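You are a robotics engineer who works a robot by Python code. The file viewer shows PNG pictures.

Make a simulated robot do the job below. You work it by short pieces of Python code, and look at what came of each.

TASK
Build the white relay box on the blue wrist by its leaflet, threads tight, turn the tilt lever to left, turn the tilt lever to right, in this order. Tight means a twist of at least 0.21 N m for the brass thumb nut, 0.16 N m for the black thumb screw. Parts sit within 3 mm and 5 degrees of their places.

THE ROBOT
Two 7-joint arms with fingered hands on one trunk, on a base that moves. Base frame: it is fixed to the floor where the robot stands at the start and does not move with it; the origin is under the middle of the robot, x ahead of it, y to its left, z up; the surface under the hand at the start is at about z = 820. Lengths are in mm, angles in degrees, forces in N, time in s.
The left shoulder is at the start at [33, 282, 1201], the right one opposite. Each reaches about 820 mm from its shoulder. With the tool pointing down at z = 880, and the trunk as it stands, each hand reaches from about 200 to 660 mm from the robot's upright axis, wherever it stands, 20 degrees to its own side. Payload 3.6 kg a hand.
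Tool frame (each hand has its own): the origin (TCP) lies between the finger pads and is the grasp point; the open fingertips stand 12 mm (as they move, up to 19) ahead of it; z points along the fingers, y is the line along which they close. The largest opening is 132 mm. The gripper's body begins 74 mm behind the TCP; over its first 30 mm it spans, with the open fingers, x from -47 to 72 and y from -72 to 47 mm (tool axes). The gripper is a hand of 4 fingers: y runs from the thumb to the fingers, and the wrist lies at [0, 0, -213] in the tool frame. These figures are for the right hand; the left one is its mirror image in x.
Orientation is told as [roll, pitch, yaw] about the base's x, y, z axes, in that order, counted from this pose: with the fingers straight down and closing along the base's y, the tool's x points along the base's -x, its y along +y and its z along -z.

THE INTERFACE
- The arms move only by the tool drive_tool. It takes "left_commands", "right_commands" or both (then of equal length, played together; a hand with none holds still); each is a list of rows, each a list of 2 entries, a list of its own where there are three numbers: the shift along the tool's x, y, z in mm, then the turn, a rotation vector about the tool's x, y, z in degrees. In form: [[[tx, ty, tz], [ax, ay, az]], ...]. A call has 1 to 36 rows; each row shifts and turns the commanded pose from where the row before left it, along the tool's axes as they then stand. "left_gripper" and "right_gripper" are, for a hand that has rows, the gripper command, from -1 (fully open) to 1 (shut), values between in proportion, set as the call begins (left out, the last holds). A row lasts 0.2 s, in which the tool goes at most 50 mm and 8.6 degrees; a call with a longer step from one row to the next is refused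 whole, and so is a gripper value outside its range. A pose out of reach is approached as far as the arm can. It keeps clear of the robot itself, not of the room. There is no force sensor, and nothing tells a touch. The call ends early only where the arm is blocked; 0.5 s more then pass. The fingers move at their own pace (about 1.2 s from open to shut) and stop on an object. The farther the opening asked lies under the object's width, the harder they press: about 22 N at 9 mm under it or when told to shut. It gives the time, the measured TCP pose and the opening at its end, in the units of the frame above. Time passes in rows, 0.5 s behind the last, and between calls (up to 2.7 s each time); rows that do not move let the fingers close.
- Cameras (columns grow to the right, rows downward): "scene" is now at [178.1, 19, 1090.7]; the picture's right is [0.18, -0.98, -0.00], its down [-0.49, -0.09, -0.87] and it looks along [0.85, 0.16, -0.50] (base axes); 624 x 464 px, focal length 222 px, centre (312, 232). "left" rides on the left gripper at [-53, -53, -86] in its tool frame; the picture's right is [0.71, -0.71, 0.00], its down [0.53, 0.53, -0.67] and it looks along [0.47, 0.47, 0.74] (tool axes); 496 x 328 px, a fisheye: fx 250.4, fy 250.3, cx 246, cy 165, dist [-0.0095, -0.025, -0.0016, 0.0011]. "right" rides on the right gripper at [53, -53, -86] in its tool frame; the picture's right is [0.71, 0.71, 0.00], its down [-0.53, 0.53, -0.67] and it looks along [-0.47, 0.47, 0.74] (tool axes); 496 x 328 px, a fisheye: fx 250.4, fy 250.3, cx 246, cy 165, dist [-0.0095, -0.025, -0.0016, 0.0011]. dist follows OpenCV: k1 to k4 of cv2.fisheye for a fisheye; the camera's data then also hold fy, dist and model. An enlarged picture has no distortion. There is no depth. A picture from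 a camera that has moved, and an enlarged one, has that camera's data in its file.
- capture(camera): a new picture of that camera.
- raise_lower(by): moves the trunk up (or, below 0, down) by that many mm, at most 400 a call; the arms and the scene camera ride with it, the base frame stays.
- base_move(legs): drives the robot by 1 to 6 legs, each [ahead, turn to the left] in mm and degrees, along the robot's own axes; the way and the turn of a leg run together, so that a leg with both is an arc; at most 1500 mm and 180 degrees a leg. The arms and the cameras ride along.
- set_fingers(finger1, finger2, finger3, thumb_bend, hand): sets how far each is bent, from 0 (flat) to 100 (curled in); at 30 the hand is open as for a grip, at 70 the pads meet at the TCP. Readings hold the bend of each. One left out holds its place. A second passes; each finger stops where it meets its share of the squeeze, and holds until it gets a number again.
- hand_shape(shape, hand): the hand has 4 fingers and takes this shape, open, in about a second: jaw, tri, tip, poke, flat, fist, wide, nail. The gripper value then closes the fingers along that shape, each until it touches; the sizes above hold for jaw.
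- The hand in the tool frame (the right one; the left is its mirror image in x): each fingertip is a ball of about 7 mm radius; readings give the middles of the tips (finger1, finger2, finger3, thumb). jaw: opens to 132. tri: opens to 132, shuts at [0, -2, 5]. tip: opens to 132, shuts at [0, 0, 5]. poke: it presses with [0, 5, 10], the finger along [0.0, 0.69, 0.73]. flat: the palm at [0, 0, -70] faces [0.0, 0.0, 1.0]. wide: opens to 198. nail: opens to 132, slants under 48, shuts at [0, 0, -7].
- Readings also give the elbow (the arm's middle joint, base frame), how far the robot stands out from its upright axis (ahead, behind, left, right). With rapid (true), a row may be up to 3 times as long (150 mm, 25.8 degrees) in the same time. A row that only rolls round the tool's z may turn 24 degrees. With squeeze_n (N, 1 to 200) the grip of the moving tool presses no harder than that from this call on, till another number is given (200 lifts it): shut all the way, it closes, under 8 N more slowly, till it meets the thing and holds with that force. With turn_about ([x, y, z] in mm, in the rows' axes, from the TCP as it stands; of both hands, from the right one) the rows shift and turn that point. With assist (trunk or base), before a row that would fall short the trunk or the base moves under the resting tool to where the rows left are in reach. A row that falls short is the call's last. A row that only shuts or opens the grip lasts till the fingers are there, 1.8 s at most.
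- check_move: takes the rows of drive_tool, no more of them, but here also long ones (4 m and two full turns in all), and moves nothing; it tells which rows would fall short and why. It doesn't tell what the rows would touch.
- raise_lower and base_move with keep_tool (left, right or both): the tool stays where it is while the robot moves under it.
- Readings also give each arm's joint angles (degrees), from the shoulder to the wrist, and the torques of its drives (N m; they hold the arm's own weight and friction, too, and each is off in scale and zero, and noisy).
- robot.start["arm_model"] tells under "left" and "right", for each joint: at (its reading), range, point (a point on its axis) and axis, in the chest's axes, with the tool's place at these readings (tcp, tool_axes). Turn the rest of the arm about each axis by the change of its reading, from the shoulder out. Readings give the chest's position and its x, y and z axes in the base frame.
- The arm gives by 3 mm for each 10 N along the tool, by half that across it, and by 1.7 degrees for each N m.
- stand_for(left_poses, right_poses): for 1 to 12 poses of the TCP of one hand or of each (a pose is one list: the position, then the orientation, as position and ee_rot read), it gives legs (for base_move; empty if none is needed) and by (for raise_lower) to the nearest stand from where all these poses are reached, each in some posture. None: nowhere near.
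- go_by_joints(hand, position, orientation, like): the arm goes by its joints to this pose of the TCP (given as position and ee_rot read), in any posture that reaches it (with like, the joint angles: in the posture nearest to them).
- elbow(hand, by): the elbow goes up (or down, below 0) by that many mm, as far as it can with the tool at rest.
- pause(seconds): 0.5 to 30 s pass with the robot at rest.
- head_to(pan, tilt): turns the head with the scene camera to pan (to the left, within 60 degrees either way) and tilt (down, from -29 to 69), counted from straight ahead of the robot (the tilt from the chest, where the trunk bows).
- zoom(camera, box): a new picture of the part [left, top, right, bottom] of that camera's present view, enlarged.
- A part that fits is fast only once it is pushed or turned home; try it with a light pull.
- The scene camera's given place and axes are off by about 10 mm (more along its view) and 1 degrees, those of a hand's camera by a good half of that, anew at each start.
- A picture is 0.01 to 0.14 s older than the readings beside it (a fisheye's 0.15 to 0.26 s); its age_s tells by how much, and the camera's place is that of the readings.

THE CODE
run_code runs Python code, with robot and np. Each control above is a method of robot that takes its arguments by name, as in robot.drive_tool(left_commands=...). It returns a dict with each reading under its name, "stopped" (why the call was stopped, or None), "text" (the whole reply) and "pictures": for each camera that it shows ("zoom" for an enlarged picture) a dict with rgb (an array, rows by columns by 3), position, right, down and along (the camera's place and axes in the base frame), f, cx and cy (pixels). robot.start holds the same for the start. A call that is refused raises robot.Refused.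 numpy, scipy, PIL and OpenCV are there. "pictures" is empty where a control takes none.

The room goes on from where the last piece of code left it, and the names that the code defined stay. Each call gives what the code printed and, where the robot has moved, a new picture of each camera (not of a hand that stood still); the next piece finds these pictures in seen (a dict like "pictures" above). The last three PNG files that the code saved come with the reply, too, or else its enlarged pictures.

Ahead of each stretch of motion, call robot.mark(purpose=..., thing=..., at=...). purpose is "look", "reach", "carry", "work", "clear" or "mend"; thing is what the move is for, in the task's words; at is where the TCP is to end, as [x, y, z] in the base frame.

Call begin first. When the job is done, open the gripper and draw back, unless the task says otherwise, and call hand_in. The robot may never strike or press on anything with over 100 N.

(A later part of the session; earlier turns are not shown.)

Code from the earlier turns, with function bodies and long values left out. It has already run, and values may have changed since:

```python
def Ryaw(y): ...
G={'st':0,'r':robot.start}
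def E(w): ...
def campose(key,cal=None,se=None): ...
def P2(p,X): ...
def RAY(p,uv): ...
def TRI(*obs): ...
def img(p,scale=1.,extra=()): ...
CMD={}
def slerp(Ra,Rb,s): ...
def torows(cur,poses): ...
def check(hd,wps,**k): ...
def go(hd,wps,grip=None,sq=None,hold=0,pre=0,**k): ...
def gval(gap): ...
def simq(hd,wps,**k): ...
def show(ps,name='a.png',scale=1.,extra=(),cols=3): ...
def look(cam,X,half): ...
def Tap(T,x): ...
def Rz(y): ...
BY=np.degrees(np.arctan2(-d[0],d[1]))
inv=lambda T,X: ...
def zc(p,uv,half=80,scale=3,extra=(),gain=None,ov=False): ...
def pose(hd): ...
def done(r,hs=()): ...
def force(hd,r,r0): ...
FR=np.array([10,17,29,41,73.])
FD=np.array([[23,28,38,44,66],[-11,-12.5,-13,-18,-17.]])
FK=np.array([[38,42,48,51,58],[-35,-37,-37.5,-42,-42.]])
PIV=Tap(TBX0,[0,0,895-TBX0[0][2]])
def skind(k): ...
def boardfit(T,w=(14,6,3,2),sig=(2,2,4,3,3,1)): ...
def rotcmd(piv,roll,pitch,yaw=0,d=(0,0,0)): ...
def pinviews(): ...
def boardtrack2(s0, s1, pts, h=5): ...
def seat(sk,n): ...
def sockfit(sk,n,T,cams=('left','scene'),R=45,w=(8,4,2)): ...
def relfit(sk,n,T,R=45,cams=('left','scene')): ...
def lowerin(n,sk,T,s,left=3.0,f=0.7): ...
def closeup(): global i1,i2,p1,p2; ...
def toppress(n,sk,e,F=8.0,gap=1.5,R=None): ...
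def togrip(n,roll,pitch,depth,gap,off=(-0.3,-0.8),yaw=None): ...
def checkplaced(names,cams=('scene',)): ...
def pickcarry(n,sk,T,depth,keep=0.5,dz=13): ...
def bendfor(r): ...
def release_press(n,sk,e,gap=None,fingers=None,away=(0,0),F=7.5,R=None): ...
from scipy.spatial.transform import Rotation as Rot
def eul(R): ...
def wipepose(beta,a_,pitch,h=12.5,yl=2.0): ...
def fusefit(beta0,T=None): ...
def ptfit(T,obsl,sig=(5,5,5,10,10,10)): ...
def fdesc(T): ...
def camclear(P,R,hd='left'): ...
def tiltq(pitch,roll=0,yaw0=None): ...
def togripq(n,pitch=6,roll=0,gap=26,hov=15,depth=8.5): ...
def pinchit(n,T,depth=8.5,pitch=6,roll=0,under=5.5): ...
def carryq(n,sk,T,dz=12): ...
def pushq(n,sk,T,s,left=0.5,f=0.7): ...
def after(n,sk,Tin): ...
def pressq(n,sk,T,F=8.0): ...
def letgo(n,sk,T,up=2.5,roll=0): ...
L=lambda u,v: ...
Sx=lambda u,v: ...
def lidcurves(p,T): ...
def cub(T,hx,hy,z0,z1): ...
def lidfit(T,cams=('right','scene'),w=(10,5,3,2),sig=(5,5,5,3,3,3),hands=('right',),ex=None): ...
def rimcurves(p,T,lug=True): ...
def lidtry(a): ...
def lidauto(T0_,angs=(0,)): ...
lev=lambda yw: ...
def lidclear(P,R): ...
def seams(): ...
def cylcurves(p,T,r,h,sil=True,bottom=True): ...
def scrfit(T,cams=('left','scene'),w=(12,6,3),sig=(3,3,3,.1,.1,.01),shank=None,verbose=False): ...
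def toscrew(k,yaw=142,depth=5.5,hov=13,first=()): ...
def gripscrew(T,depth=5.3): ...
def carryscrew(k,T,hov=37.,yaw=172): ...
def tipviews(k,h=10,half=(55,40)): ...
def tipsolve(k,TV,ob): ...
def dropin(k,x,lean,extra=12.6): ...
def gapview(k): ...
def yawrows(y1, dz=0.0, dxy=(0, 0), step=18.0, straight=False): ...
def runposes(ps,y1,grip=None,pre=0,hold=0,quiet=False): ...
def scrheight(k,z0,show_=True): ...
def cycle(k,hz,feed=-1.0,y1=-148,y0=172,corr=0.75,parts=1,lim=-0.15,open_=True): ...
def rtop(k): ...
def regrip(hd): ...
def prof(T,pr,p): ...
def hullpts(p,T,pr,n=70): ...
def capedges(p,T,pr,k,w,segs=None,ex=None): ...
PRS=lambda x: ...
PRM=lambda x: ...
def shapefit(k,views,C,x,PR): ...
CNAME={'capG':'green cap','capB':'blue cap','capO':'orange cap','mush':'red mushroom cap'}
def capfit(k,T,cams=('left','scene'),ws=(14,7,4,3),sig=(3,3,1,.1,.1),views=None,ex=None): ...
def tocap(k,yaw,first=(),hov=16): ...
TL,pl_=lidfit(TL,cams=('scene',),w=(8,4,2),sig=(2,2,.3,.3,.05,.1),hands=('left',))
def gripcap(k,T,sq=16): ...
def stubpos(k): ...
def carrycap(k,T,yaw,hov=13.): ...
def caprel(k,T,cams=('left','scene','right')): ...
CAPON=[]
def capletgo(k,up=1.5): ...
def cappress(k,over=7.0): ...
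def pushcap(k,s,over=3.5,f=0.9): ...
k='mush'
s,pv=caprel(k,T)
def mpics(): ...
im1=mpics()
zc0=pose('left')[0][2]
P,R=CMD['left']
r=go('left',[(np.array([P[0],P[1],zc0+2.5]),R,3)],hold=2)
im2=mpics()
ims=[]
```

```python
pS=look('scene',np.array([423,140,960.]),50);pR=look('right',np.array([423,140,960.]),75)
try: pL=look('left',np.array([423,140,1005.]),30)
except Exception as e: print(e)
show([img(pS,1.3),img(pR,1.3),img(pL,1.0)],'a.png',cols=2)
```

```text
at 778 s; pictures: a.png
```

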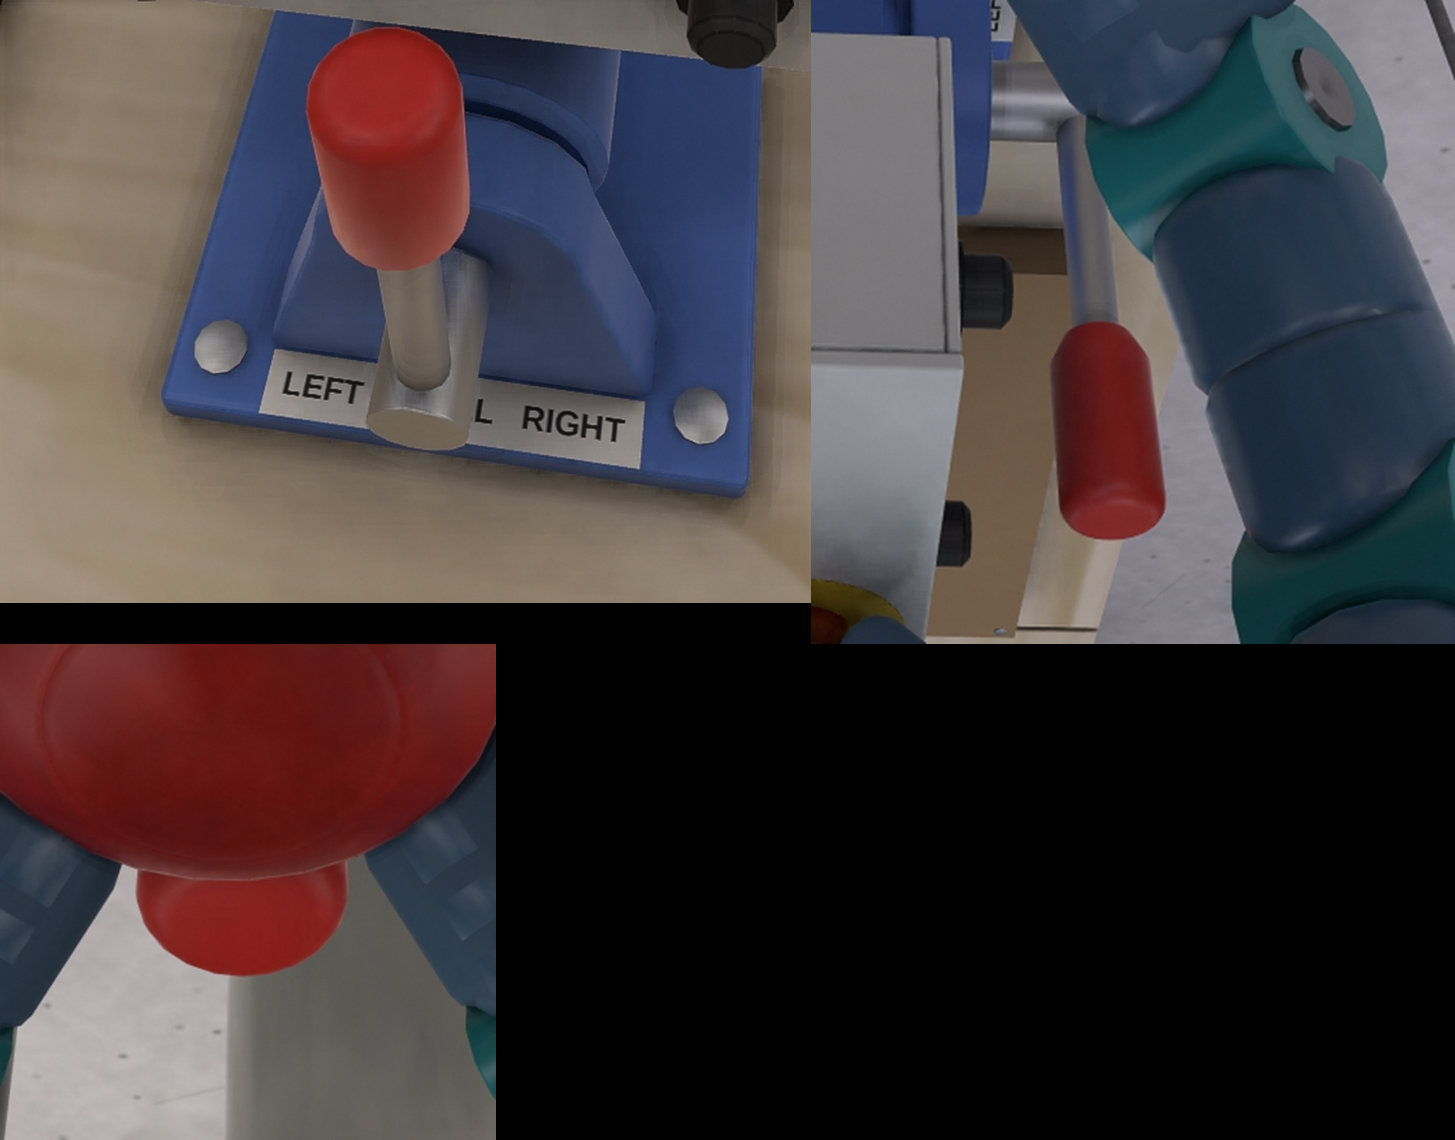

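```python
top,e=TRI((pS,np.array([383,85])/1.3),(pR,np.array([302,517])/1.3),(pL,np.array([243,278.])));print(top,e)
print(TRI((pS,np.array([383,85])/1.3),(pR,np.array([302,517])/1.3)))
print(TRI((pS,np.array([383,85])/1.3),(pL,np.array([243,278.]))))
print('armbase',TRI((pS,np.array([422,370])/1.3),(pR,np.array([269,128])/1.3)))
TW=(PIV.copy(),Rz(BY))
print('top in wrist frame',inv(TW,top))
def onplane(p,uv,T,ax,val):
    o,d=RAY(p,np.array(uv,float));ol=inv(T,o);dl=T[1].T@d;t=(val-ol[ax])/dl[ax];return ol+t*dl
print('shaft end on y=0 plane (scene poor)',onplane(pS,np.array([418,426])/1.3,TW,2,0))
for nm,uv in (('knob bot',(284,335)),('knob shoulder L',(241,375)),('knob shoulder R',(337,365)),('top L',(248,500)),('top R',(354,500)),('shaft up',(215,140)),('shaft lo',(215,62)),('gland',(200,292)),('top',(302,517))):
    print(nm,onplane(pR,np.array(uv)/1.3,TW,1,0).round(1))
print(G['r']['text'])
```

```text
[ 429.67  141.42 1016.52] [0.11, 0.12, 0.1]
(array([ 429.69,  141.55, 1016.41]), [0.07, 0.07])
(array([ 429.57,  141.4 , 1016.52]), [0.08, 0.08])
armbase (array([428.56, 141.54, 904.37]), [0.12, 0.12])
top in wrist frame [-113.65    0.24  121.52]
shaft end on y=0 plane (scene poor) [-122.88    0.35    0.  ]
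knob bot [-113.3    0.    74.2]
knob shoulder L [-101.8    0.    85.6]
knob shoulder R [-125.7    0.    82.2]
top L [-101.3    0.   117.8]
top R [-126.     0.   117.2]
shaft up [-99.4   0.   14.5]
shaft lo [-101.    0.  -13.]
gland [-92.9   0.   62.4]
top [-113.5    0.   121.7]
time_s: 777.8
left_position: [500.5, 148.4, 1062.1]
left_ee_rot: [0.0, 0.1, 52.8]
left_finger_gap: 32.5
left_shape: jaw
left_bend: [61.0, 61.0, 61.0, 60.0]
left_fingertips: [[-23.1, -0.4, 5.2], [0.2, 23.4, 4.2], [21.2, -0.2, 5.0], [0.2, -20.8, 4.7]]
left_joint angles: [80.3, 33.7, -86.0, 111.2, -99.4, 77.2, 53.9]
left_joint torques: [11.81, 6.44, 4.1, 0.26, -0.17, 1.19, 0.13]
left_elbow: [474.6, 430.8, 1346.4]
right_position: [542.3, -191.3, 1148.5]
right_ee_rot: [0.1, 0.2, 55.2]
right_finger_gap: 36.8
right_shape: fingers
right_bend: [46.0, 61.0, 46.0, 60.0]
right_fingertips: [[45.8, -0.2, 4.1], [-0.5, 21.1, 5.6], [-46.5, 0.9, 5.8], [-0.2, -23.1, 5.0]]
right_joint angles: [82.2, 73.8, -82.9, 123.8, 93.6, -77.2, -75.8]
right_joint torques: [10.85, 2.71, 4.69, -1.06, -0.06, -0.11, -0.09]
right_elbow: [415.6, -445.2, 1424.0]
left joints allow a turn about the tool's z of: [220.0, -120.0]
trunk travel left (down, up): [-635.0, 41.0]
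robot x, y, heading: [151.2, 59.6, 3.3]
stands out: [459.0, 254.0, 410.0, 588.0]
chest position: [153.3, 60.6, 1357.6]
chest axes: [[0.9985, 0.0551, -0.0015], [-0.0551, 0.9985, 0.0005], [0.0015, -0.0004, 1.0]]
head pan, tilt: [12.1, 45.1]
at 778 s; pictures: none, as the robot has not moved
```

```python
print(FR,FD,FK)
KN=np.array([-113.5,0.2,121.6])
def handsegs(P,R,gap):
    r=gap/2+5.5 ;out=[]
    for a in (0,90,180,270):
        u=np.array([np.cos(np.radians(a)),np.sin(np.radians(a)),0])
        pts=[u*(r+1)+[0,0,4.5],u*np.interp(r,FR,FD[0])+[0,0,np.interp(r,FR,FD[1])],u*np.interp(r,FR,FK[0])+[0,0,np.interp(r,FR,FK[1])],u*35+[0,0,-78]]
        pts=np.array(pts)@R.T+P;out+=[(pts[i],pts[i+1],rr) for i,rr in zip(range(3),(9.8,11,11))]
    return out
def boxdist(X):
    # X in wrist frame
    lo=np.array([-69.5,-104.5,72]);hi=np.array([69.5,104.5,148.4]);d=np.linalg.norm(np.maximum(0,np.maximum(lo-X,X-hi)),axis=1)
    for y in (-55,55):
        a=np.maximum(0,-91-X[:,0]);b=np.maximum(0,np.hypot(X[:,1]-y,X[:,2]-110)-13);d=np.minimum(d,np.hypot(a,b))
    m=np.hypot(np.maximum(0,np.hypot(X[:,0]+42.1,X[:,1])-18),np.maximum(0,X[:,2]-174.5));return np.minimum(d,m)
def clr(P,R,gap,TWx=TW):
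    return min((boxdist(inv(TWx,np.linspace(a,b,12)))-r).min() for a,b,r in handsegs(P,R,gap))
for lean in (0,5,10,15):
    for dz in (5,10,15,20):
        R=E(Rz(BY)@np.array([0,-lean,0.]))@Ryaw(BY-45);P=Tap(TW,KN-[0,0,dz])
        print(lean,dz,[round(clr(P,R,g),1) for g in (22,34,40)],(R[:,2]).round(2))
print(campose(pS['key'])[1])
```

```text
[10. 17. 29. 41. 73.] [[ 23.   28.   38.   44.   66. ]
 [-11.  -12.5 -13.  -18.  -17. ]] [[ 38.   42.   48.   51.   58. ]
 [-35.  -37.  -37.5 -42.  -42. ]]
0 5 [np.float64(4.4), np.float64(2.5), np.float64(1.5)] [ 0.  0. -1.]
0 10 [np.float64(3.5), np.float64(1.4), np.float64(0.3)] [ 0.  0. -1.]
0 15 [np.float64(3.5), np.float64(1.4), np.float64(0.3)] [ 0.  0. -1.]
0 20 [np.float64(3.5), np.float64(1.4), np.float64(0.3)] [ 0.  0. -1.]
5 5 [np.float64(8.2), np.float64(6.2), np.float64(5.1)] [ 0.09  0.01 -1.  ]
5 10 [np.float64(7.0), np.float64(5.0), np.float64(4.0)] [ 0.09  0.01 -1.  ]
5 15 [np.float64(6.8), np.float64(4.7), np.float64(3.7)] [ 0.09  0.01 -1.  ]
5 20 [np.float64(6.8), np.float64(4.7), np.float64(3.7)] [ 0.09  0.01 -1.  ]
10 5 [np.float64(11.9), np.float64(9.7), np.float64(8.6)] [ 0.17  0.02 -0.98]
10 10 [np.float64(10.8), np.float64(8.9), np.float64(7.9)] [ 0.17  0.02 -0.98]
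10 15 [np.float64(10.4), np.float64(8.3), np.float64(7.3)] [ 0.17  0.02 -0.98]
10 20 [np.float64(10.4), np.float64(8.3), np.float64(7.2)] [ 0.17  0.02 -0.98]
15 5 [np.float64(15.3), np.float64(13.0), np.float64(11.7)] [ 0.26  0.03 -0.97]
15 10 [np.float64(14.7), np.float64(12.6), np.float64(11.4)] [ 0.26  0.03 -0.97]
15 15 [np.float64(14.1), np.float64(11.3), np.float64(9.8)] [ 0.26  0.03 -0.97]
15 20 [np.float64(12.9), np.float64(9.6), np.float64(7.8)] [ 0.26  0.03 -0.97]
[ 315.1    86.79 1227.18]
at 778 s; pictures: none, as the robot has not moved
```

```python
def RL(th): return E(Rz(BY)@np.array([-th,0,0.]))
def levpose(th,yaw,lean=10,dz=13,up=0,f=1.0):
    R=E(Rz(BY)@np.array([0,-lean,0.]))@Ryaw(yaw);P=Tap(TW,KN-[0,0,dz])-R[:,2]*up
    return PIV+RL(th)@(P-PIV),RL(th*f)@R
P,R=CMD['left']
for yaw in (BY-45,BY+135):
  for lean in (6,10):
    wps=[(P+[0,0,30],52),(levpose(0,yaw,lean,up=95)[0],yaw),levpose(0,yaw,lean,up=40),levpose(0,yaw,lean)]+[levpose(t,yaw,lean) for t in (10,20,30,40,30,20,10,0,-10,-20,-30,-40)]
    print(yaw,lean);check('left',wps,v=40,w=8)
    for n in (4,7,8,15,16): print('  ',simq('left',wps[:n]))
```

```text
-38.22396214416678 6
31 rows: left hand would fall short: row 30, 31 (row 30: the arm would meet the robot's body; short by 7.0 mm and 4.0 degrees; the last pose is in reach with the trunk moved by -400.0 mm; with assist the robot looks for a place from which the rows are in reach)
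left fingertips at the last pose, as now bent (base frame): [[459.0, 60.0, 967.0], [456.0, 84.0, 989.0], [425.0, 82.0, 985.0], [428.0, 59.0, 965.0]]
   (array([  79.,   27.,  -99.,  121., -117.,   74.,  -15.]), np.float64(0.1))
   (array([  62.,   56., -101.,  133., -147.,   41.,  -20.]), np.float64(0.1))
   (array([  54.,   63., -101.,  129., -154.,   25.,  -23.]), np.float64(0.1))
   (array([  85.,   -3., -102.,   85.,  -94.,   94.,  -26.]), np.float64(0.1))
   (array([  83.,  -15., -105.,   67.,  -91.,  100.,  -34.]), np.float64(0.1))
-38.22396214416678 10
31 rows: left hand would fall short: row 30, 31 (row 30: the arm would meet the robot's body; short by 7.0 mm and 4.0 degrees; the last pose is in reach with the trunk moved by -400.0 mm; with assist the robot looks for a place from which the rows are in reach)
left fingertips at the last pose, as now bent (base frame): [[459.0, 59.0, 968.0], [455.0, 83.0, 989.0], [425.0, 82.0, 983.0], [428.0, 60.0, 964.0]]
   (array([  80.,   25., -101.,  123., -122.,   75.,  -11.]), np.float64(0.1))
   (array([  62.,   55., -104.,  135., -157.,   44.,  -12.]), np.float64(0.1))
   (array([  49.,   63.,  -97.,  131., -162.,   29.,  -19.]), np.float64(0.1))
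   (array([  84.,   -4., -102.,   87.,  -98.,   95.,  -24.]), np.float64(0.1))
   (array([  82.,  -14., -104.,   69.,  -96.,  103.,  -32.]), np.float64(0.1))
141.77603785583324 6
31 rows: left hand would fall short: row 30, 31 (row 30: the arm would meet the robot's body; short by 4.0 mm and 2.0 degrees; the last pose is in reach with the trunk moved by -400.0 mm; with assist the robot looks for a place from which the rows are in reach)
left fingertips at the last pose, as now bent (base frame): [[423.0, 82.0, 985.0], [426.0, 57.0, 965.0], [457.0, 61.0, 968.0], [454.0, 83.0, 987.0]]
   (array([  71.,   28.,  -92.,  121., -120.,   81.,  161.]), np.float64(0.2))
   (array([  54.,   57.,  -93.,  133., -143.,   45.,  152.]), np.float64(0.2))
   (array([  48.,   63.,  -93.,  130., -147.,   27.,  147.]), np.float64(0.2))
   (array([  78.,   -2.,  -96.,   85., -102.,  101.,  153.]), np.float64(0.2))
   (array([ 78., -13., -99.,  67., -99., 106., 146.]), np.float64(0.2))
141.77603785583324 10
31 rows: left hand would fall short: row 30, 31 (row 30: the arm would meet the robot's body; short by 4.0 mm and 2.0 degrees; the last pose is in reach with the trunk moved by -350.0 mm; with assist the robot looks for a place from which the rows are in reach)
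left fingertips at the last pose, as now bent (base frame): [[424.0, 83.0, 984.0], [427.0, 58.0, 964.0], [458.0, 60.0, 968.0], [455.0, 83.0, 988.0]]
   (array([  72.,   26.,  -94.,  123., -125.,   83.,  165.]), np.float64(0.2))
   (array([  55.,   56.,  -96.,  135., -152.,   47.,  160.]), np.float64(0.2))
   (array([  47.,   63.,  -95.,  131., -160.,   30.,  158.]), np.float64(0.2))
   (array([  79.,   -3.,  -97.,   87., -104.,  101.,  155.]), np.float64(0.2))
   (array([  78.,  -14., -101.,   69., -101.,  106.,  147.]), np.float64(0.2))
at 778 s; pictures: scene
```

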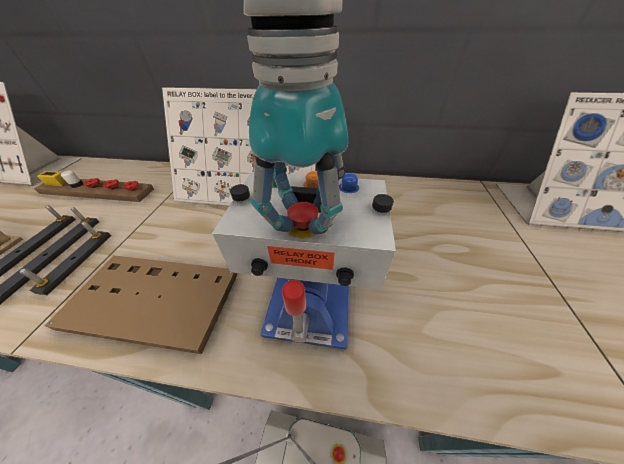

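```python
CAPON.append('mush')
LY=BY-45;LEAN=9;DEV=np.array([1.,-3.5,1.5])
P,R=CMD['left']
robot.mark(purpose='clear',thing=CNAME['mush'],at=list(map(float,P+[0,0,34])))
r=go('left',[(P+[0,0,-1],R,1.0),(P+[0,0,3],R,4),(P+[0,0,30],R,14)],grip=gval(45),sq=200,pre=1,ease=False)
Pg,Rg=levpose(0,LY,LEAN)
robot.mark(purpose='reach',thing='tilt lever',at=list(map(float,Pg)))
P,R=CMD['left'];Pm,Rm=levpose(0,LY,LEAN,up=78);Ph,Rh=levpose(0,LY,LEAN,up=31)
wps=[(P+[-22,-2,4],slerp(R,Rm,0.25)),(Pm-DEV,Rm),(Ph-DEV,Rh,16)]
print(simq('left',wps,rnd=0.8))
r=go('left',wps,rnd=0.8,hold=3)
print(inv(TW,pose('left')[0])-KN, 'want',inv(TW,Ph)-KN, 'clr',clr(*pose('left'),45))
ps=[look('left',Tap(TW,KN),30),look('right',Tap(TW,KN+[10,0,20]),70)]
ring=Tap(TW,np.array([KN+[12.2*np.cos(a),12.2*np.sin(a),-4] for a in np.linspace(0,6.3,40)]))
show(ps,'a.png',scale=1.3,extra=[ring])
```

```text
st 376 t 780.1 left [ 501.9  147.9 1095.5] [ 0.1 -0.  52.9] gap 45.3 | dev [ 3.1 -4.7  1.9] [0.1 0.  0.9] q7 53.8 tq [11.21, 4.31, 4.38, -0.09, -0.14, 0.0, 0.08]
(array([  85.,   27.,  -99.,  127., -117.,   75.,  -10.]), np.float64(0.2))
st 377 t 783.9 left [ 426.7  140.1 1033.1] [  6.3  -6.2 -37.8] gap 45.3 | dev [ 2.7 -4.2  0.4] [0.1 0.2 0.7] q7 -9.3 tq [9.91, 4.53, 3.71, 1.25, -0.24, 0.08, 0.15]
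[-3.23 -0.93 16.51] want [-4.85  0.   17.62] clr 12.81876994959839
at 784 s; pictures: scene, left, a.png
```

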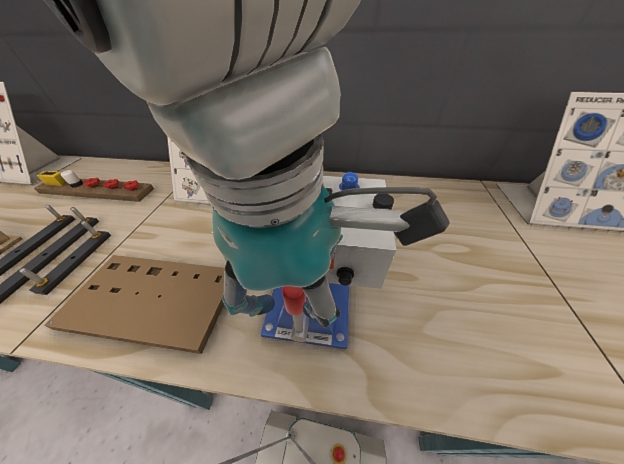

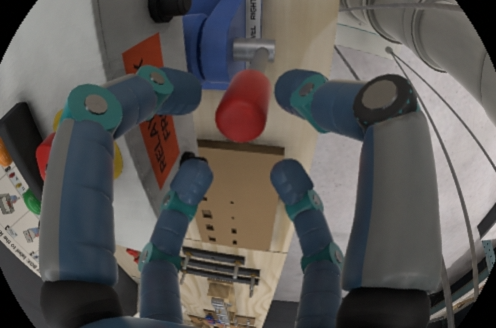

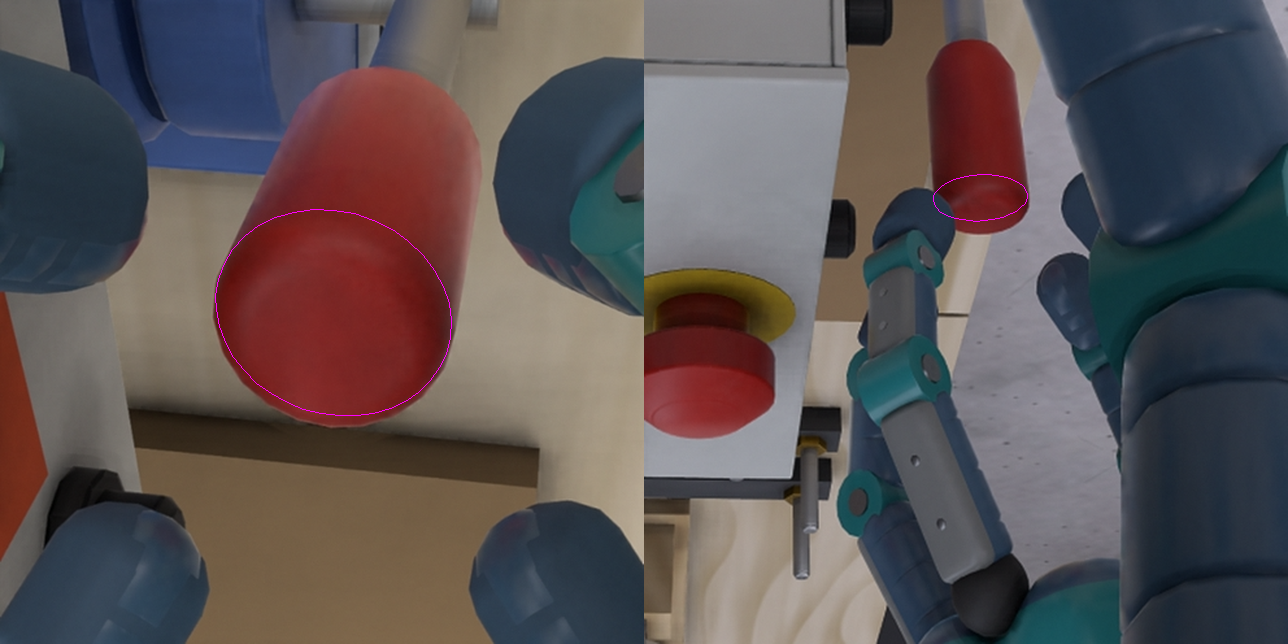

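```python
DEV=np.array([2.2,-4.0,1.3])
Pg,Rg=levpose(0,LY,LEAN,dz=14)
r=go('left',[(Pg-DEV-Rg[:,2]*8,Rg,12),(Pg-DEV,Rg,6)],grip=gval(38),hold=2,ease=False);G['r0']=r
print('miss',inv(TW,pose('left')[0])-inv(TW,Pg))
r=go('left',[],grip=gval(15),sq=200,hold=4);print(r['left_fingertips'],force('left',r,G['r0']));G['rg']=r
print('miss',inv(TW,pose('left')[0])-inv(TW,Pg))
ps=[look('left',Tap(TW,KN),30),look('right',Tap(TW,KN+[10,0,20]),70)]
show(ps,'a.png',scale=1.3,extra=[ring])
```

```text
st 378 t 785.2 left [ 429.3  141.5 1001.6] [  6.4  -6.2 -37.8] gap 36.5 | dev [ 1.7 -3.9  0.3] [0.1 0.1 0.8] q7 -9.6 tq [9.74, 3.5, 3.5, 1.51, -0.21, 0.01, 0.17]
miss [-0.46  0.16 -1.03]
st 379 t 787.4 left [ 429.7  140.9 1000.2] [  6.2  -6.  -37.9] gap 26.4 | dev [ 2.1 -4.5 -1.1] [0.1 0.4 0.7] q7 -9.8 tq [11.26, 5.23, 4.06, 0.74, -0.41, 0.44, 0.1]
[[-14.8, -0.3, 4.3], [-0.2, 14.9, 3.4], [16.6, -0.2, 3.1], [0.0, -17.4, 3.0]] [2.1 1.6 3.4]
miss [-0.16 -0.46 -2.37]
at 787 s; pictures: scene, left, a.png
```

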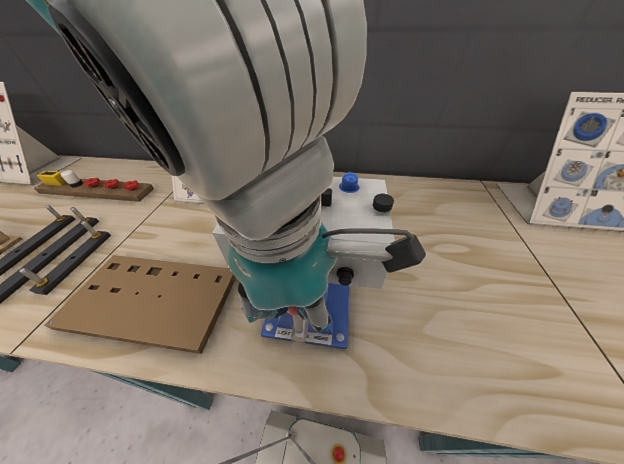

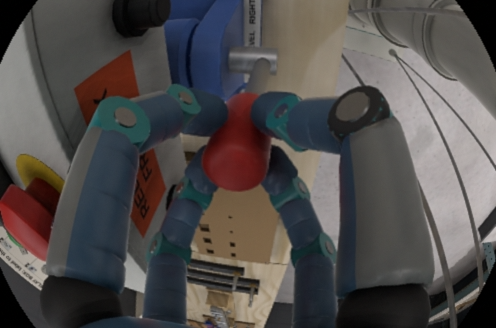

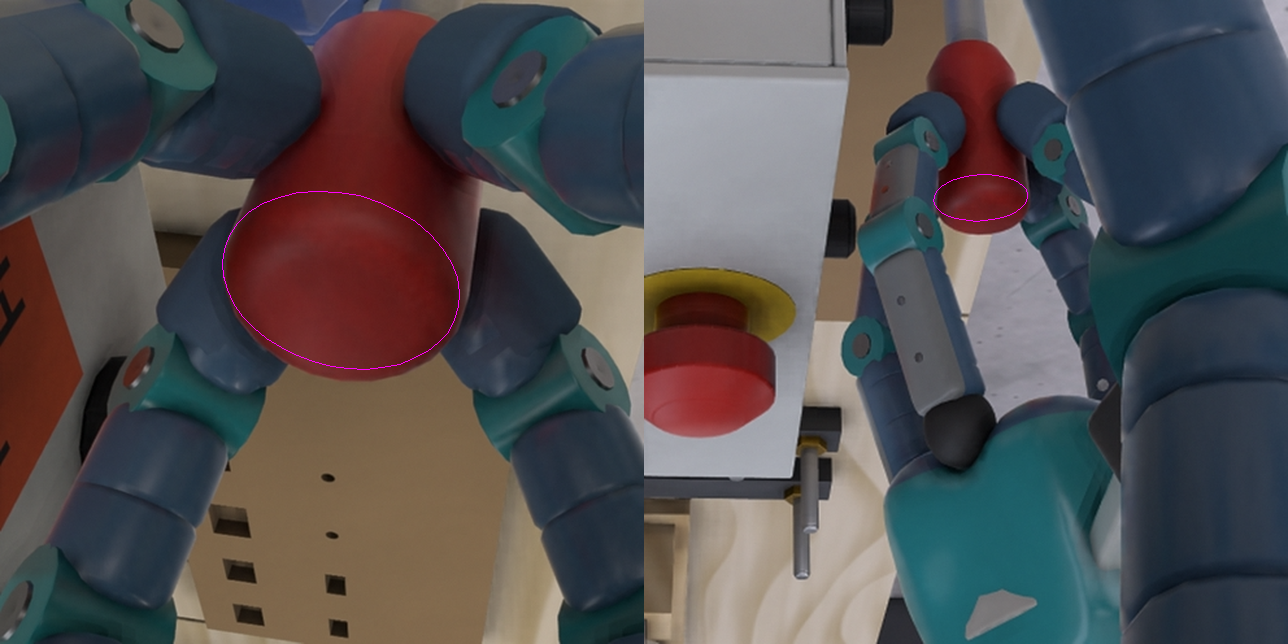

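```python
PA0=pose('left')[0].copy();RC0=CMD['left'][1].copy();D0=np.array([2.0,-4.2,-0.3]);TL0=(TL[0].copy(),TL[1].copy());LEV={'cmd':0.}
def levcmd(th,f=1.0): return PIV+RL(th)@(PA0-PIV)-D0, RL(th*f)@RC0
def lidat(th): return PIV+RL(th)@(TL0[0]-PIV),RL(th)@TL0[1]
def handang():
    a=inv(TW,pose('left')[0]);a0=inv(TW,PA0);return np.degrees(np.arctan2(a[1],a[2])-np.arctan2(a0[1],a0[2])),np.hypot(a[1],a[2])-np.hypot(a0[1],a0[2]),a[0]-a0[0]
def swing(ths,hold=1,ff=lambda t:1.0):
    ps=[levcmd(t,ff(t)) for t in ths];ps+=[ps[-1]]*hold
    r=robot.drive_tool(left_commands=torows(CMD['left'],ps));CMD['left']=ps[-1];done(r,['left']);LEV['cmd']=ths[-1]
    if r['stopped']: print('STOPPED',r['stopped'])
    F=force('left',r,G['r0']);h=handang();Fl=(RL(h[0])@Rz(BY)).T@F
    print('cmd',ths[-1],'hand angle,dr,dx',np.round(h,2),'F lever frame',Fl.round(1),r['left_fingertips']);return r
def lidang(th,cams=('scene','right')):
    T=lidat(th);out=lidfit(T,cams);return out
robot.mark(purpose='work',thing='tilt lever',at=list(map(float,levcmd(25)[0])))
r=swing([1.5,4,7,10,12])
```

```text
st 380 t 789.0 left [427.2 159.4 999. ] [ -2.5 -14.6 -36.5] gap 26.3 | dev [ 2.1 -7.4  0.7] [-0.1  0.3  0.4] q7 -8.7 tq [9.94, 7.86, 2.89, 2.25, 0.06, 1.77, 0.1]
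cmd 12 hand angle,dr,dx [10.19  0.39 -0.31] F lever frame [1.3 8.6 9.5] [[-16.4, 0.1, 5.0], [-0.2, 14.9, 3.4], [16.6, -0.2, 3.1], [0.0, -16.9, 4.4]]
at 789 s; pictures: scene, left
```

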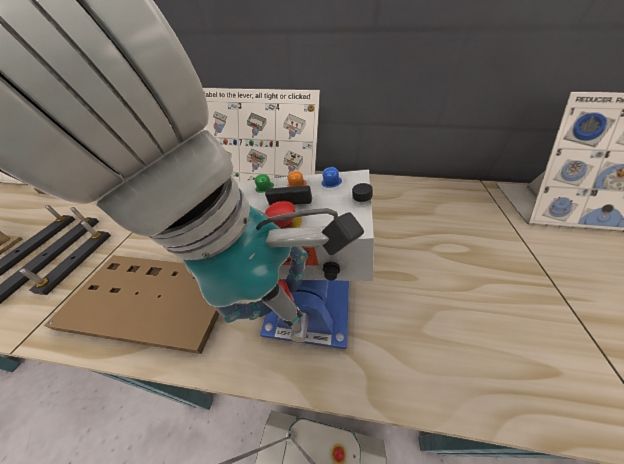

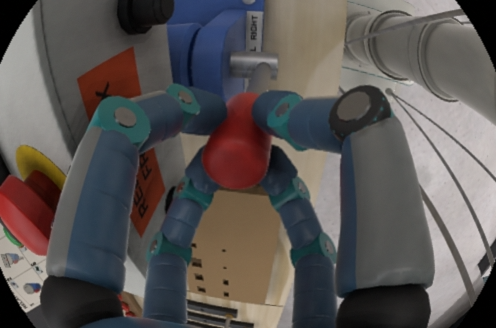

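```python
def boxang(th,showit=True):
    T,ps=lidfit(lidat(th),cams=('right','scene'),w=(16,8,4,2),sig=(4,6,4,5,.5,.5),hands=('right','left'))
    M=Rz(BY).T@T[1]@TL0[1].T@Rz(BY);a=-np.degrees(Rot.from_matrix(M).as_rotvec()[0]);c=inv(TW,T[0]);print('box angle',round(a,2),'by centre',round(np.degrees(np.arctan2(c[1],c[2])),2),'r',np.hypot(c[1],c[2]).round(1))
    if showit: show(ps,'a.png')
    return a
a=boxang(9.3)
```

```text
fit [ 539.58  178.25 1041.34   -9.21    0.23    6.89] sd [0.16 0.11 0.14 0.13 0.12 0.11] inl [1.0, 0.5, 1.0, 1.0, 0.9, 1.0, 1.0, 0.9, 1.0, 0.7, 0.0, 0.5, 1.0, 1.0, 0.9, 0.9, 0.9, 0.9, 0.9, 0.3, 0.7, 0.0, 0.5, 1.0, 1.0, 1.0, 1.0]
box angle 9.16 by centre 9.26 r 148.3
at 789 s; pictures: a.png
```

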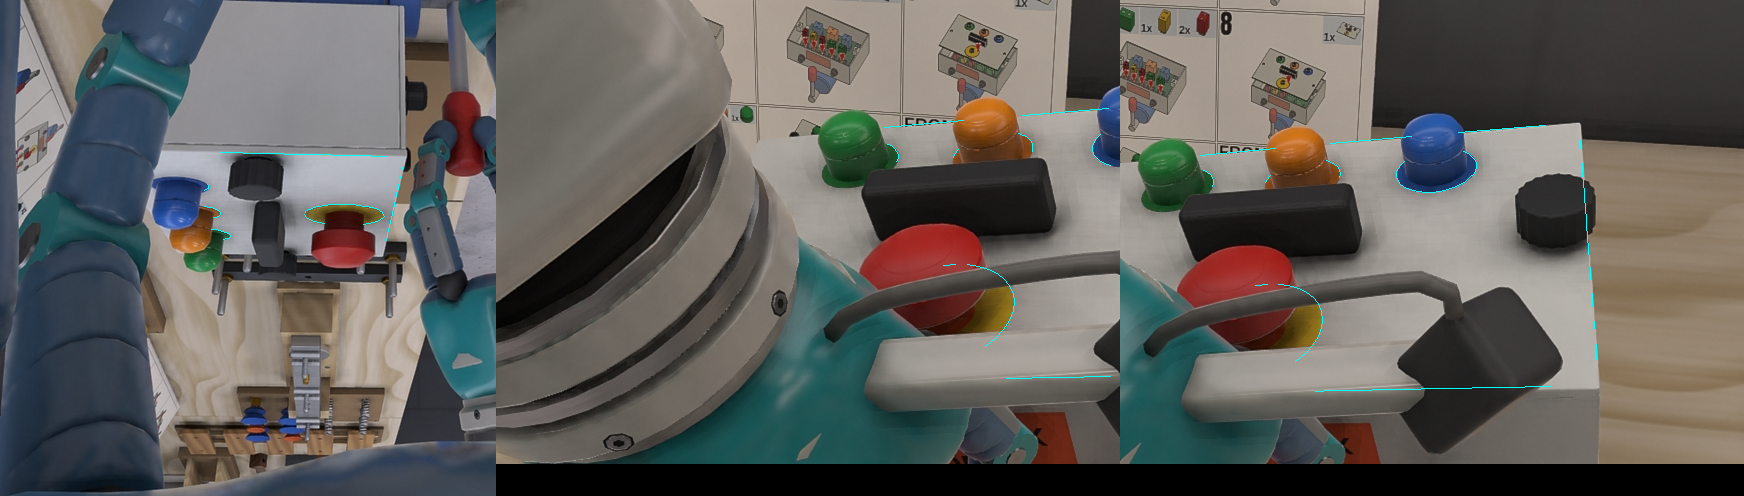

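```python
th=12
while th<36:
    r=swing([th+3,th+6],hold=0);th+=6
    lag=th-handang()[0]
    if r['stopped'] or lag>3.2: break
a=boxang(handang()[0]-1.2)
```

```text
st 381 t 789.8 left [425.6 171.1 996.5] [ -7.1 -18.7 -35.2] gap 26.3 | dev [ 1.7 -6.4  1.1] [-0.   0.3  0.4] q7 -9.5 tq [9.73, 7.91, 2.95, 1.63, -0.36, 1.35, 0.11]
cmd 18 hand angle,dr,dx [16.68  0.69 -0.51] F lever frame [1.9 6.3 7.9] [[-16.4, 0.1, 5.0], [-0.2, 14.9, 3.4], [16.6, -0.2, 3.1], [0.1, -17.4, 3.3]]
st 382 t 790.6 left [425.5 181.  992.7] [-11.7 -22.4 -33.5] gap 26.3 | dev [ 2.9 -6.6  1.2] [0.3 0.4 0.4] q7 -10.5 tq [9.49, 8.14, 3.23, 2.51, -0.39, 0.93, 0.12]
cmd 24 hand angle,dr,dx [22.42  0.36  0.58] F lever frame [-0.1  5.4 12. ] [[-16.4, 0.1, 5.0], [-0.2, 14.9, 3.4], [16.6, -0.2, 3.1], [0.1, -17.4, 3.3]]
st 383 t 791.5 left [424.  192.1 987.3] [-16.8 -26.5 -31.1] gap 26.8 | dev [ 2.5 -5.3  0.8] [0.1 0.2 0.7] q7 -10.3 tq [8.7, 7.87, 3.72, 3.19, -0.48, 0.24, 0.22]
cmd 30 hand angle,dr,dx [29.18  0.36  0.39] F lever frame [-2.2  3.1 14.2] [[-16.4, 0.1, 5.0], [-0.2, 14.9, 3.4], [16.6, -0.2, 3.1], [0.1, -17.4, 3.3]]
st 384 t 792.4 left [422.9 201.6 981.1] [-22.1 -30.3 -29. ] gap 26.8 | dev [ 2.5 -5.   0.5] [ 0.1 -0.   0.3] q7 -14.7 tq [7.63, 6.98, 3.2, 4.16, -0.3, -0.67, 0.15]
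cmd 36 hand angle,dr,dx [35.37  0.13  0.39] F lever frame [-6.2  0.9 15.6] [[-16.4, 0.1, 5.0], [-0.2, 14.9, 3.4], [16.6, -0.2, 3.1], [0.1, -17.4, 3.3]]
fit [ 529.95  236.94 1018.63  -35.01    0.25    6.72] sd [0.38 0.24 0.32 0.1  0.12 0.13] inl [0.4, 0.1, 0.0, 0.0, 0.1, 0.1, 0.0, 1.0, 0.9, 0.5, 0.0, 1.0, 0.8, 1.0, 0.6, 1.0, 1.0, 1.0, 0.5, 0.8, 0.0, 1.0, 0.9, 1.0, 0.6]
box angle 34.96 by centre 33.96 r 149.1
at 792 s; pictures: scene, left, a.png
```

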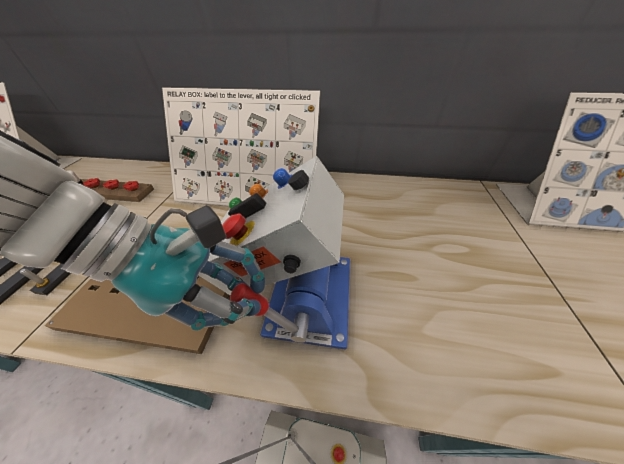

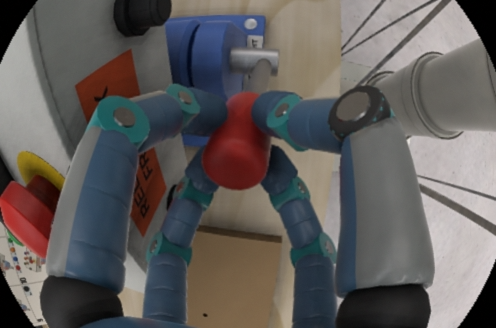

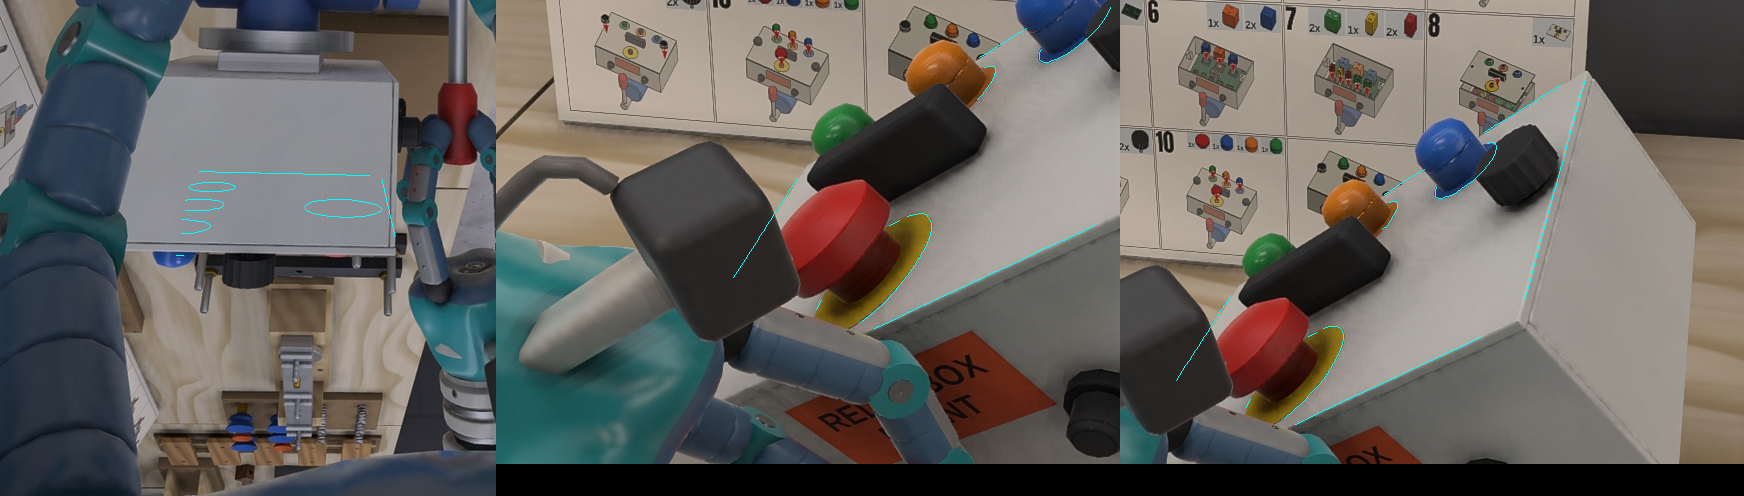

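```python
ps=[levcmd(t) for t in (42,48,54,60,66)]
print(robot.check_move(left_commands=torows(CMD['left'],ps))['text'])
print(G['r']['left_joint angles'],G['r']['left_elbow'],G['r']['chest position'])
for j in robot.start['arm_model']['left']['joints'] if 'joints' in robot.start['arm_model']['left'] else []: print(j['range'])
p=look('scene',Tap(TW,[-70,0,0]),75);p2=look('right',Tap(TW,[-20,0,10]),75);p3=look('left',Tap(TW,[-60,0,0]),70)
show([p,p2,p3],'a.png')
```

```text
every row is in reach
left fingertips at the last pose, as now bent (base frame): [[430.0, 232.0, 950.0], [428.0, 242.0, 930.0], [407.0, 236.0, 928.0], [407.0, 226.0, 949.0]]
[56.1, 59.7, -101.5, 133.0, -160.1, 35.3, -14.7] [366.2, 578.5, 1288.3] [154.7, 61.3, 1358.8]
at 792 s; pictures: scene, a.png
```

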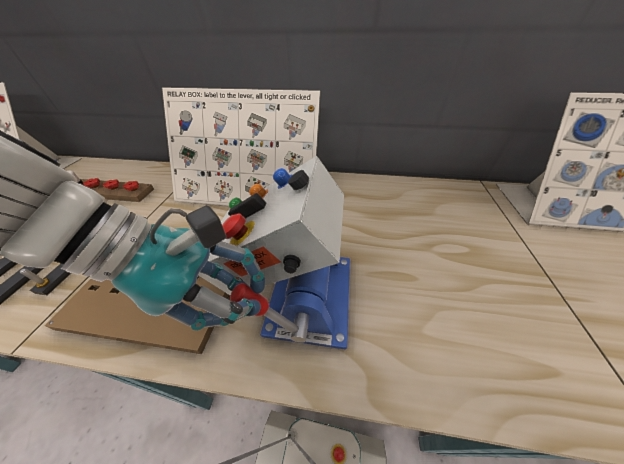

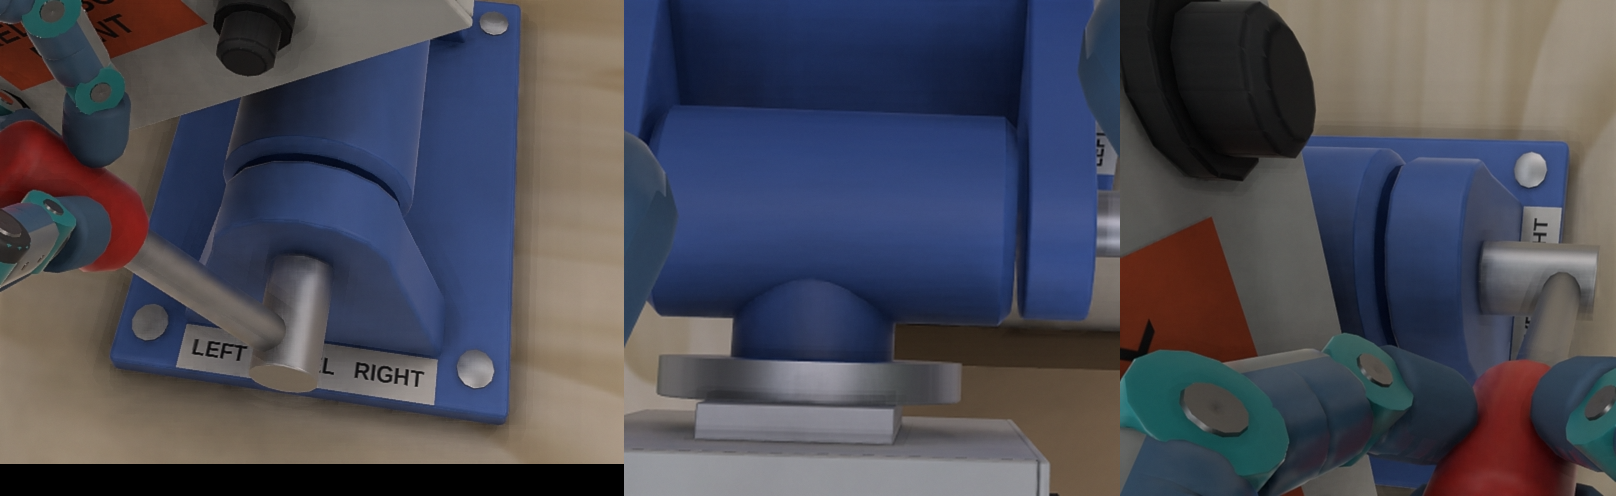

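```python
robot.mark(purpose='work',thing='tilt lever',at=list(map(float,levcmd(45)[0])))
while th<60:
    r=swing([th+2.5,th+5],hold=0);th+=5
    lag=th-handang()[0]
    if r['stopped'] or lag>2.2: break
def boxang(th,showit=True,cams=('scene',)):
    T,ps=lidfit(lidat(th),cams=cams,w=(16,8,4,2),sig=(4,6,4,5,.5,.5),hands=('right','left'))
    M=Rz(BY).T@T[1]@TL0[1].T@Rz(BY);a=-np.degrees(Rot.from_matrix(M).as_rotvec()[0]);c=inv(TW,T[0]);print('box angle',round(a,2),'by centre',round(np.degrees(np.arctan2(c[1],c[2])),2),'r',np.hypot(c[1],c[2]).round(1))
    if showit: show(ps,'a.png')
    return a
a=boxang(handang()[0]-1.5)
```

```text
st 385 t 793.3 left [422.  204.  980.9] [-27.  -33.3 -26.5] gap 26.7 | dev [ 2.5 -9.8  6. ] [-0.  -0.1  0.2] q7 -17.7 tq [4.33, 12.14, 0.27, 0.06, 0.23, 2.37, 0.14]
cmd 41 hand angle,dr,dx [36.5   1.45 -0.19] F lever frame [-6.2 15.7 19.1] [[-16.4, 0.1, 5.0], [-0.2, 14.2, 3.2], [14.8, -0.6, 2.9], [0.4, -16.4, 4.3]]
fit [ 530.2   236.95 1018.51  -35.07    0.18    6.64] sd [0.76 0.41 0.6  0.09 0.15 0.14] inl [1.0, 0.9, 1.0, 0.7, 0.0, 1.0, 0.8, 0.8, 0.6, 1.0, 1.0, 1.0, 0.7, 0.8, 0.0, 1.0, 0.8, 1.0, 0.7]
box angle 35.02 by centre 33.98 r 148.9
at 793 s; pictures: scene, left, a.png
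```

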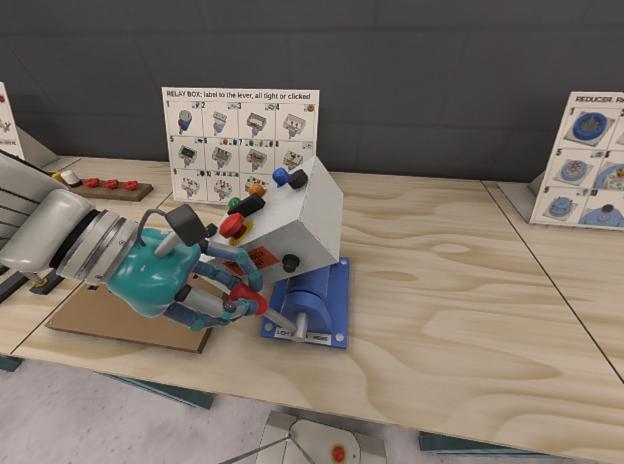

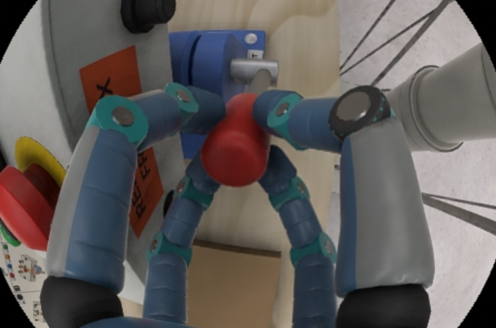

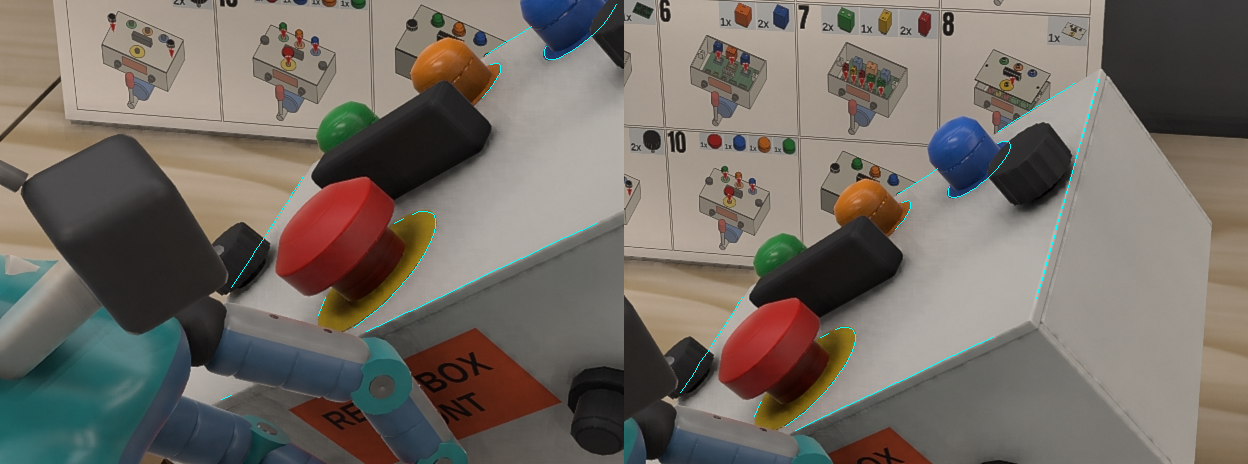

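```python
def levcmd2(th,hr): return levcmd(th)[0],RL(hr)@RC0
HR=lambda t: np.interp(t,[-40,35.5],[-30,41])
ps=[levcmd2(38,41),levcmd2(35.7,41)]+[levcmd2(t,HR(t)) for t in np.linspace(30,-39,16)]
print(robot.check_move(left_commands=torows(CMD['left'],ps))['text'])
ps=[levcmd2(37.5,41),levcmd2(35.7,41)]
r=robot.drive_tool(left_commands=torows(CMD['left'],ps));CMD['left']=ps[-1];done(r,['left'])
r=go('left',[],grip=gval(35),hold=5);G['rfree']=r;print(r['left_fingertips'],handang())
a=boxang(34.5,showit=False)
p=look('scene',Tap(TW,[-100,40,60]),110);p3=look('left',PIV+RL(35)@(Tap(TW,KN)-PIV),35)
show([p,p3],'a.png')
```

```text
every row is in reach
left fingertips at the last pose, as now bent (base frame): [[451.0, 69.0, 971.0], [447.0, 87.0, 982.0], [427.0, 86.0, 979.0], [428.0, 67.0, 967.0]]
st 386 t 794.9 left [421.7 202.1 980.9] [-26.4 -32.7 -26.4] gap 27.5 | dev [ 1.2 -4.1 -0. ] [0.7 0.2 0.6] q7 -21.7 tq [8.15, 4.75, 4.17, 6.32, -0.44, -2.47, 0.17]
st 387 t 797.7 left [421.7 201.5 982.1] [-26.8 -33.  -26.2] gap 33.1 | dev [ 1.2 -4.7  1.2] [0.3 0.  0.6] q7 -21.6 tq [6.54, 6.55, 2.99, 3.68, -0.27, -1.04, 0.1]
[[-19.4, 0.8, 3.7], [-0.9, 18.2, 3.0], [19.6, 0.1, 2.6], [-0.3, -20.1, 4.4]] (np.float64(35.06479353671944), np.float64(0.9989739154040507), np.float64(-0.8393077617622708))
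fit [ 529.99  236.89 1018.62  -35.08    0.22    6.68] sd [0.88 0.45 0.67 0.1  0.15 0.15] inl [1.0, 0.9, 0.8, 0.0, 1.0, 0.7, 1.0, 0.6, 1.0, 1.0, 1.0, 0.8, 0.8, 0.0, 1.0, 0.8, 0.9, 0.5]
box angle 35.03 by centre 33.94 r 149.0
at 798 s; pictures: scene, left, a.png
```

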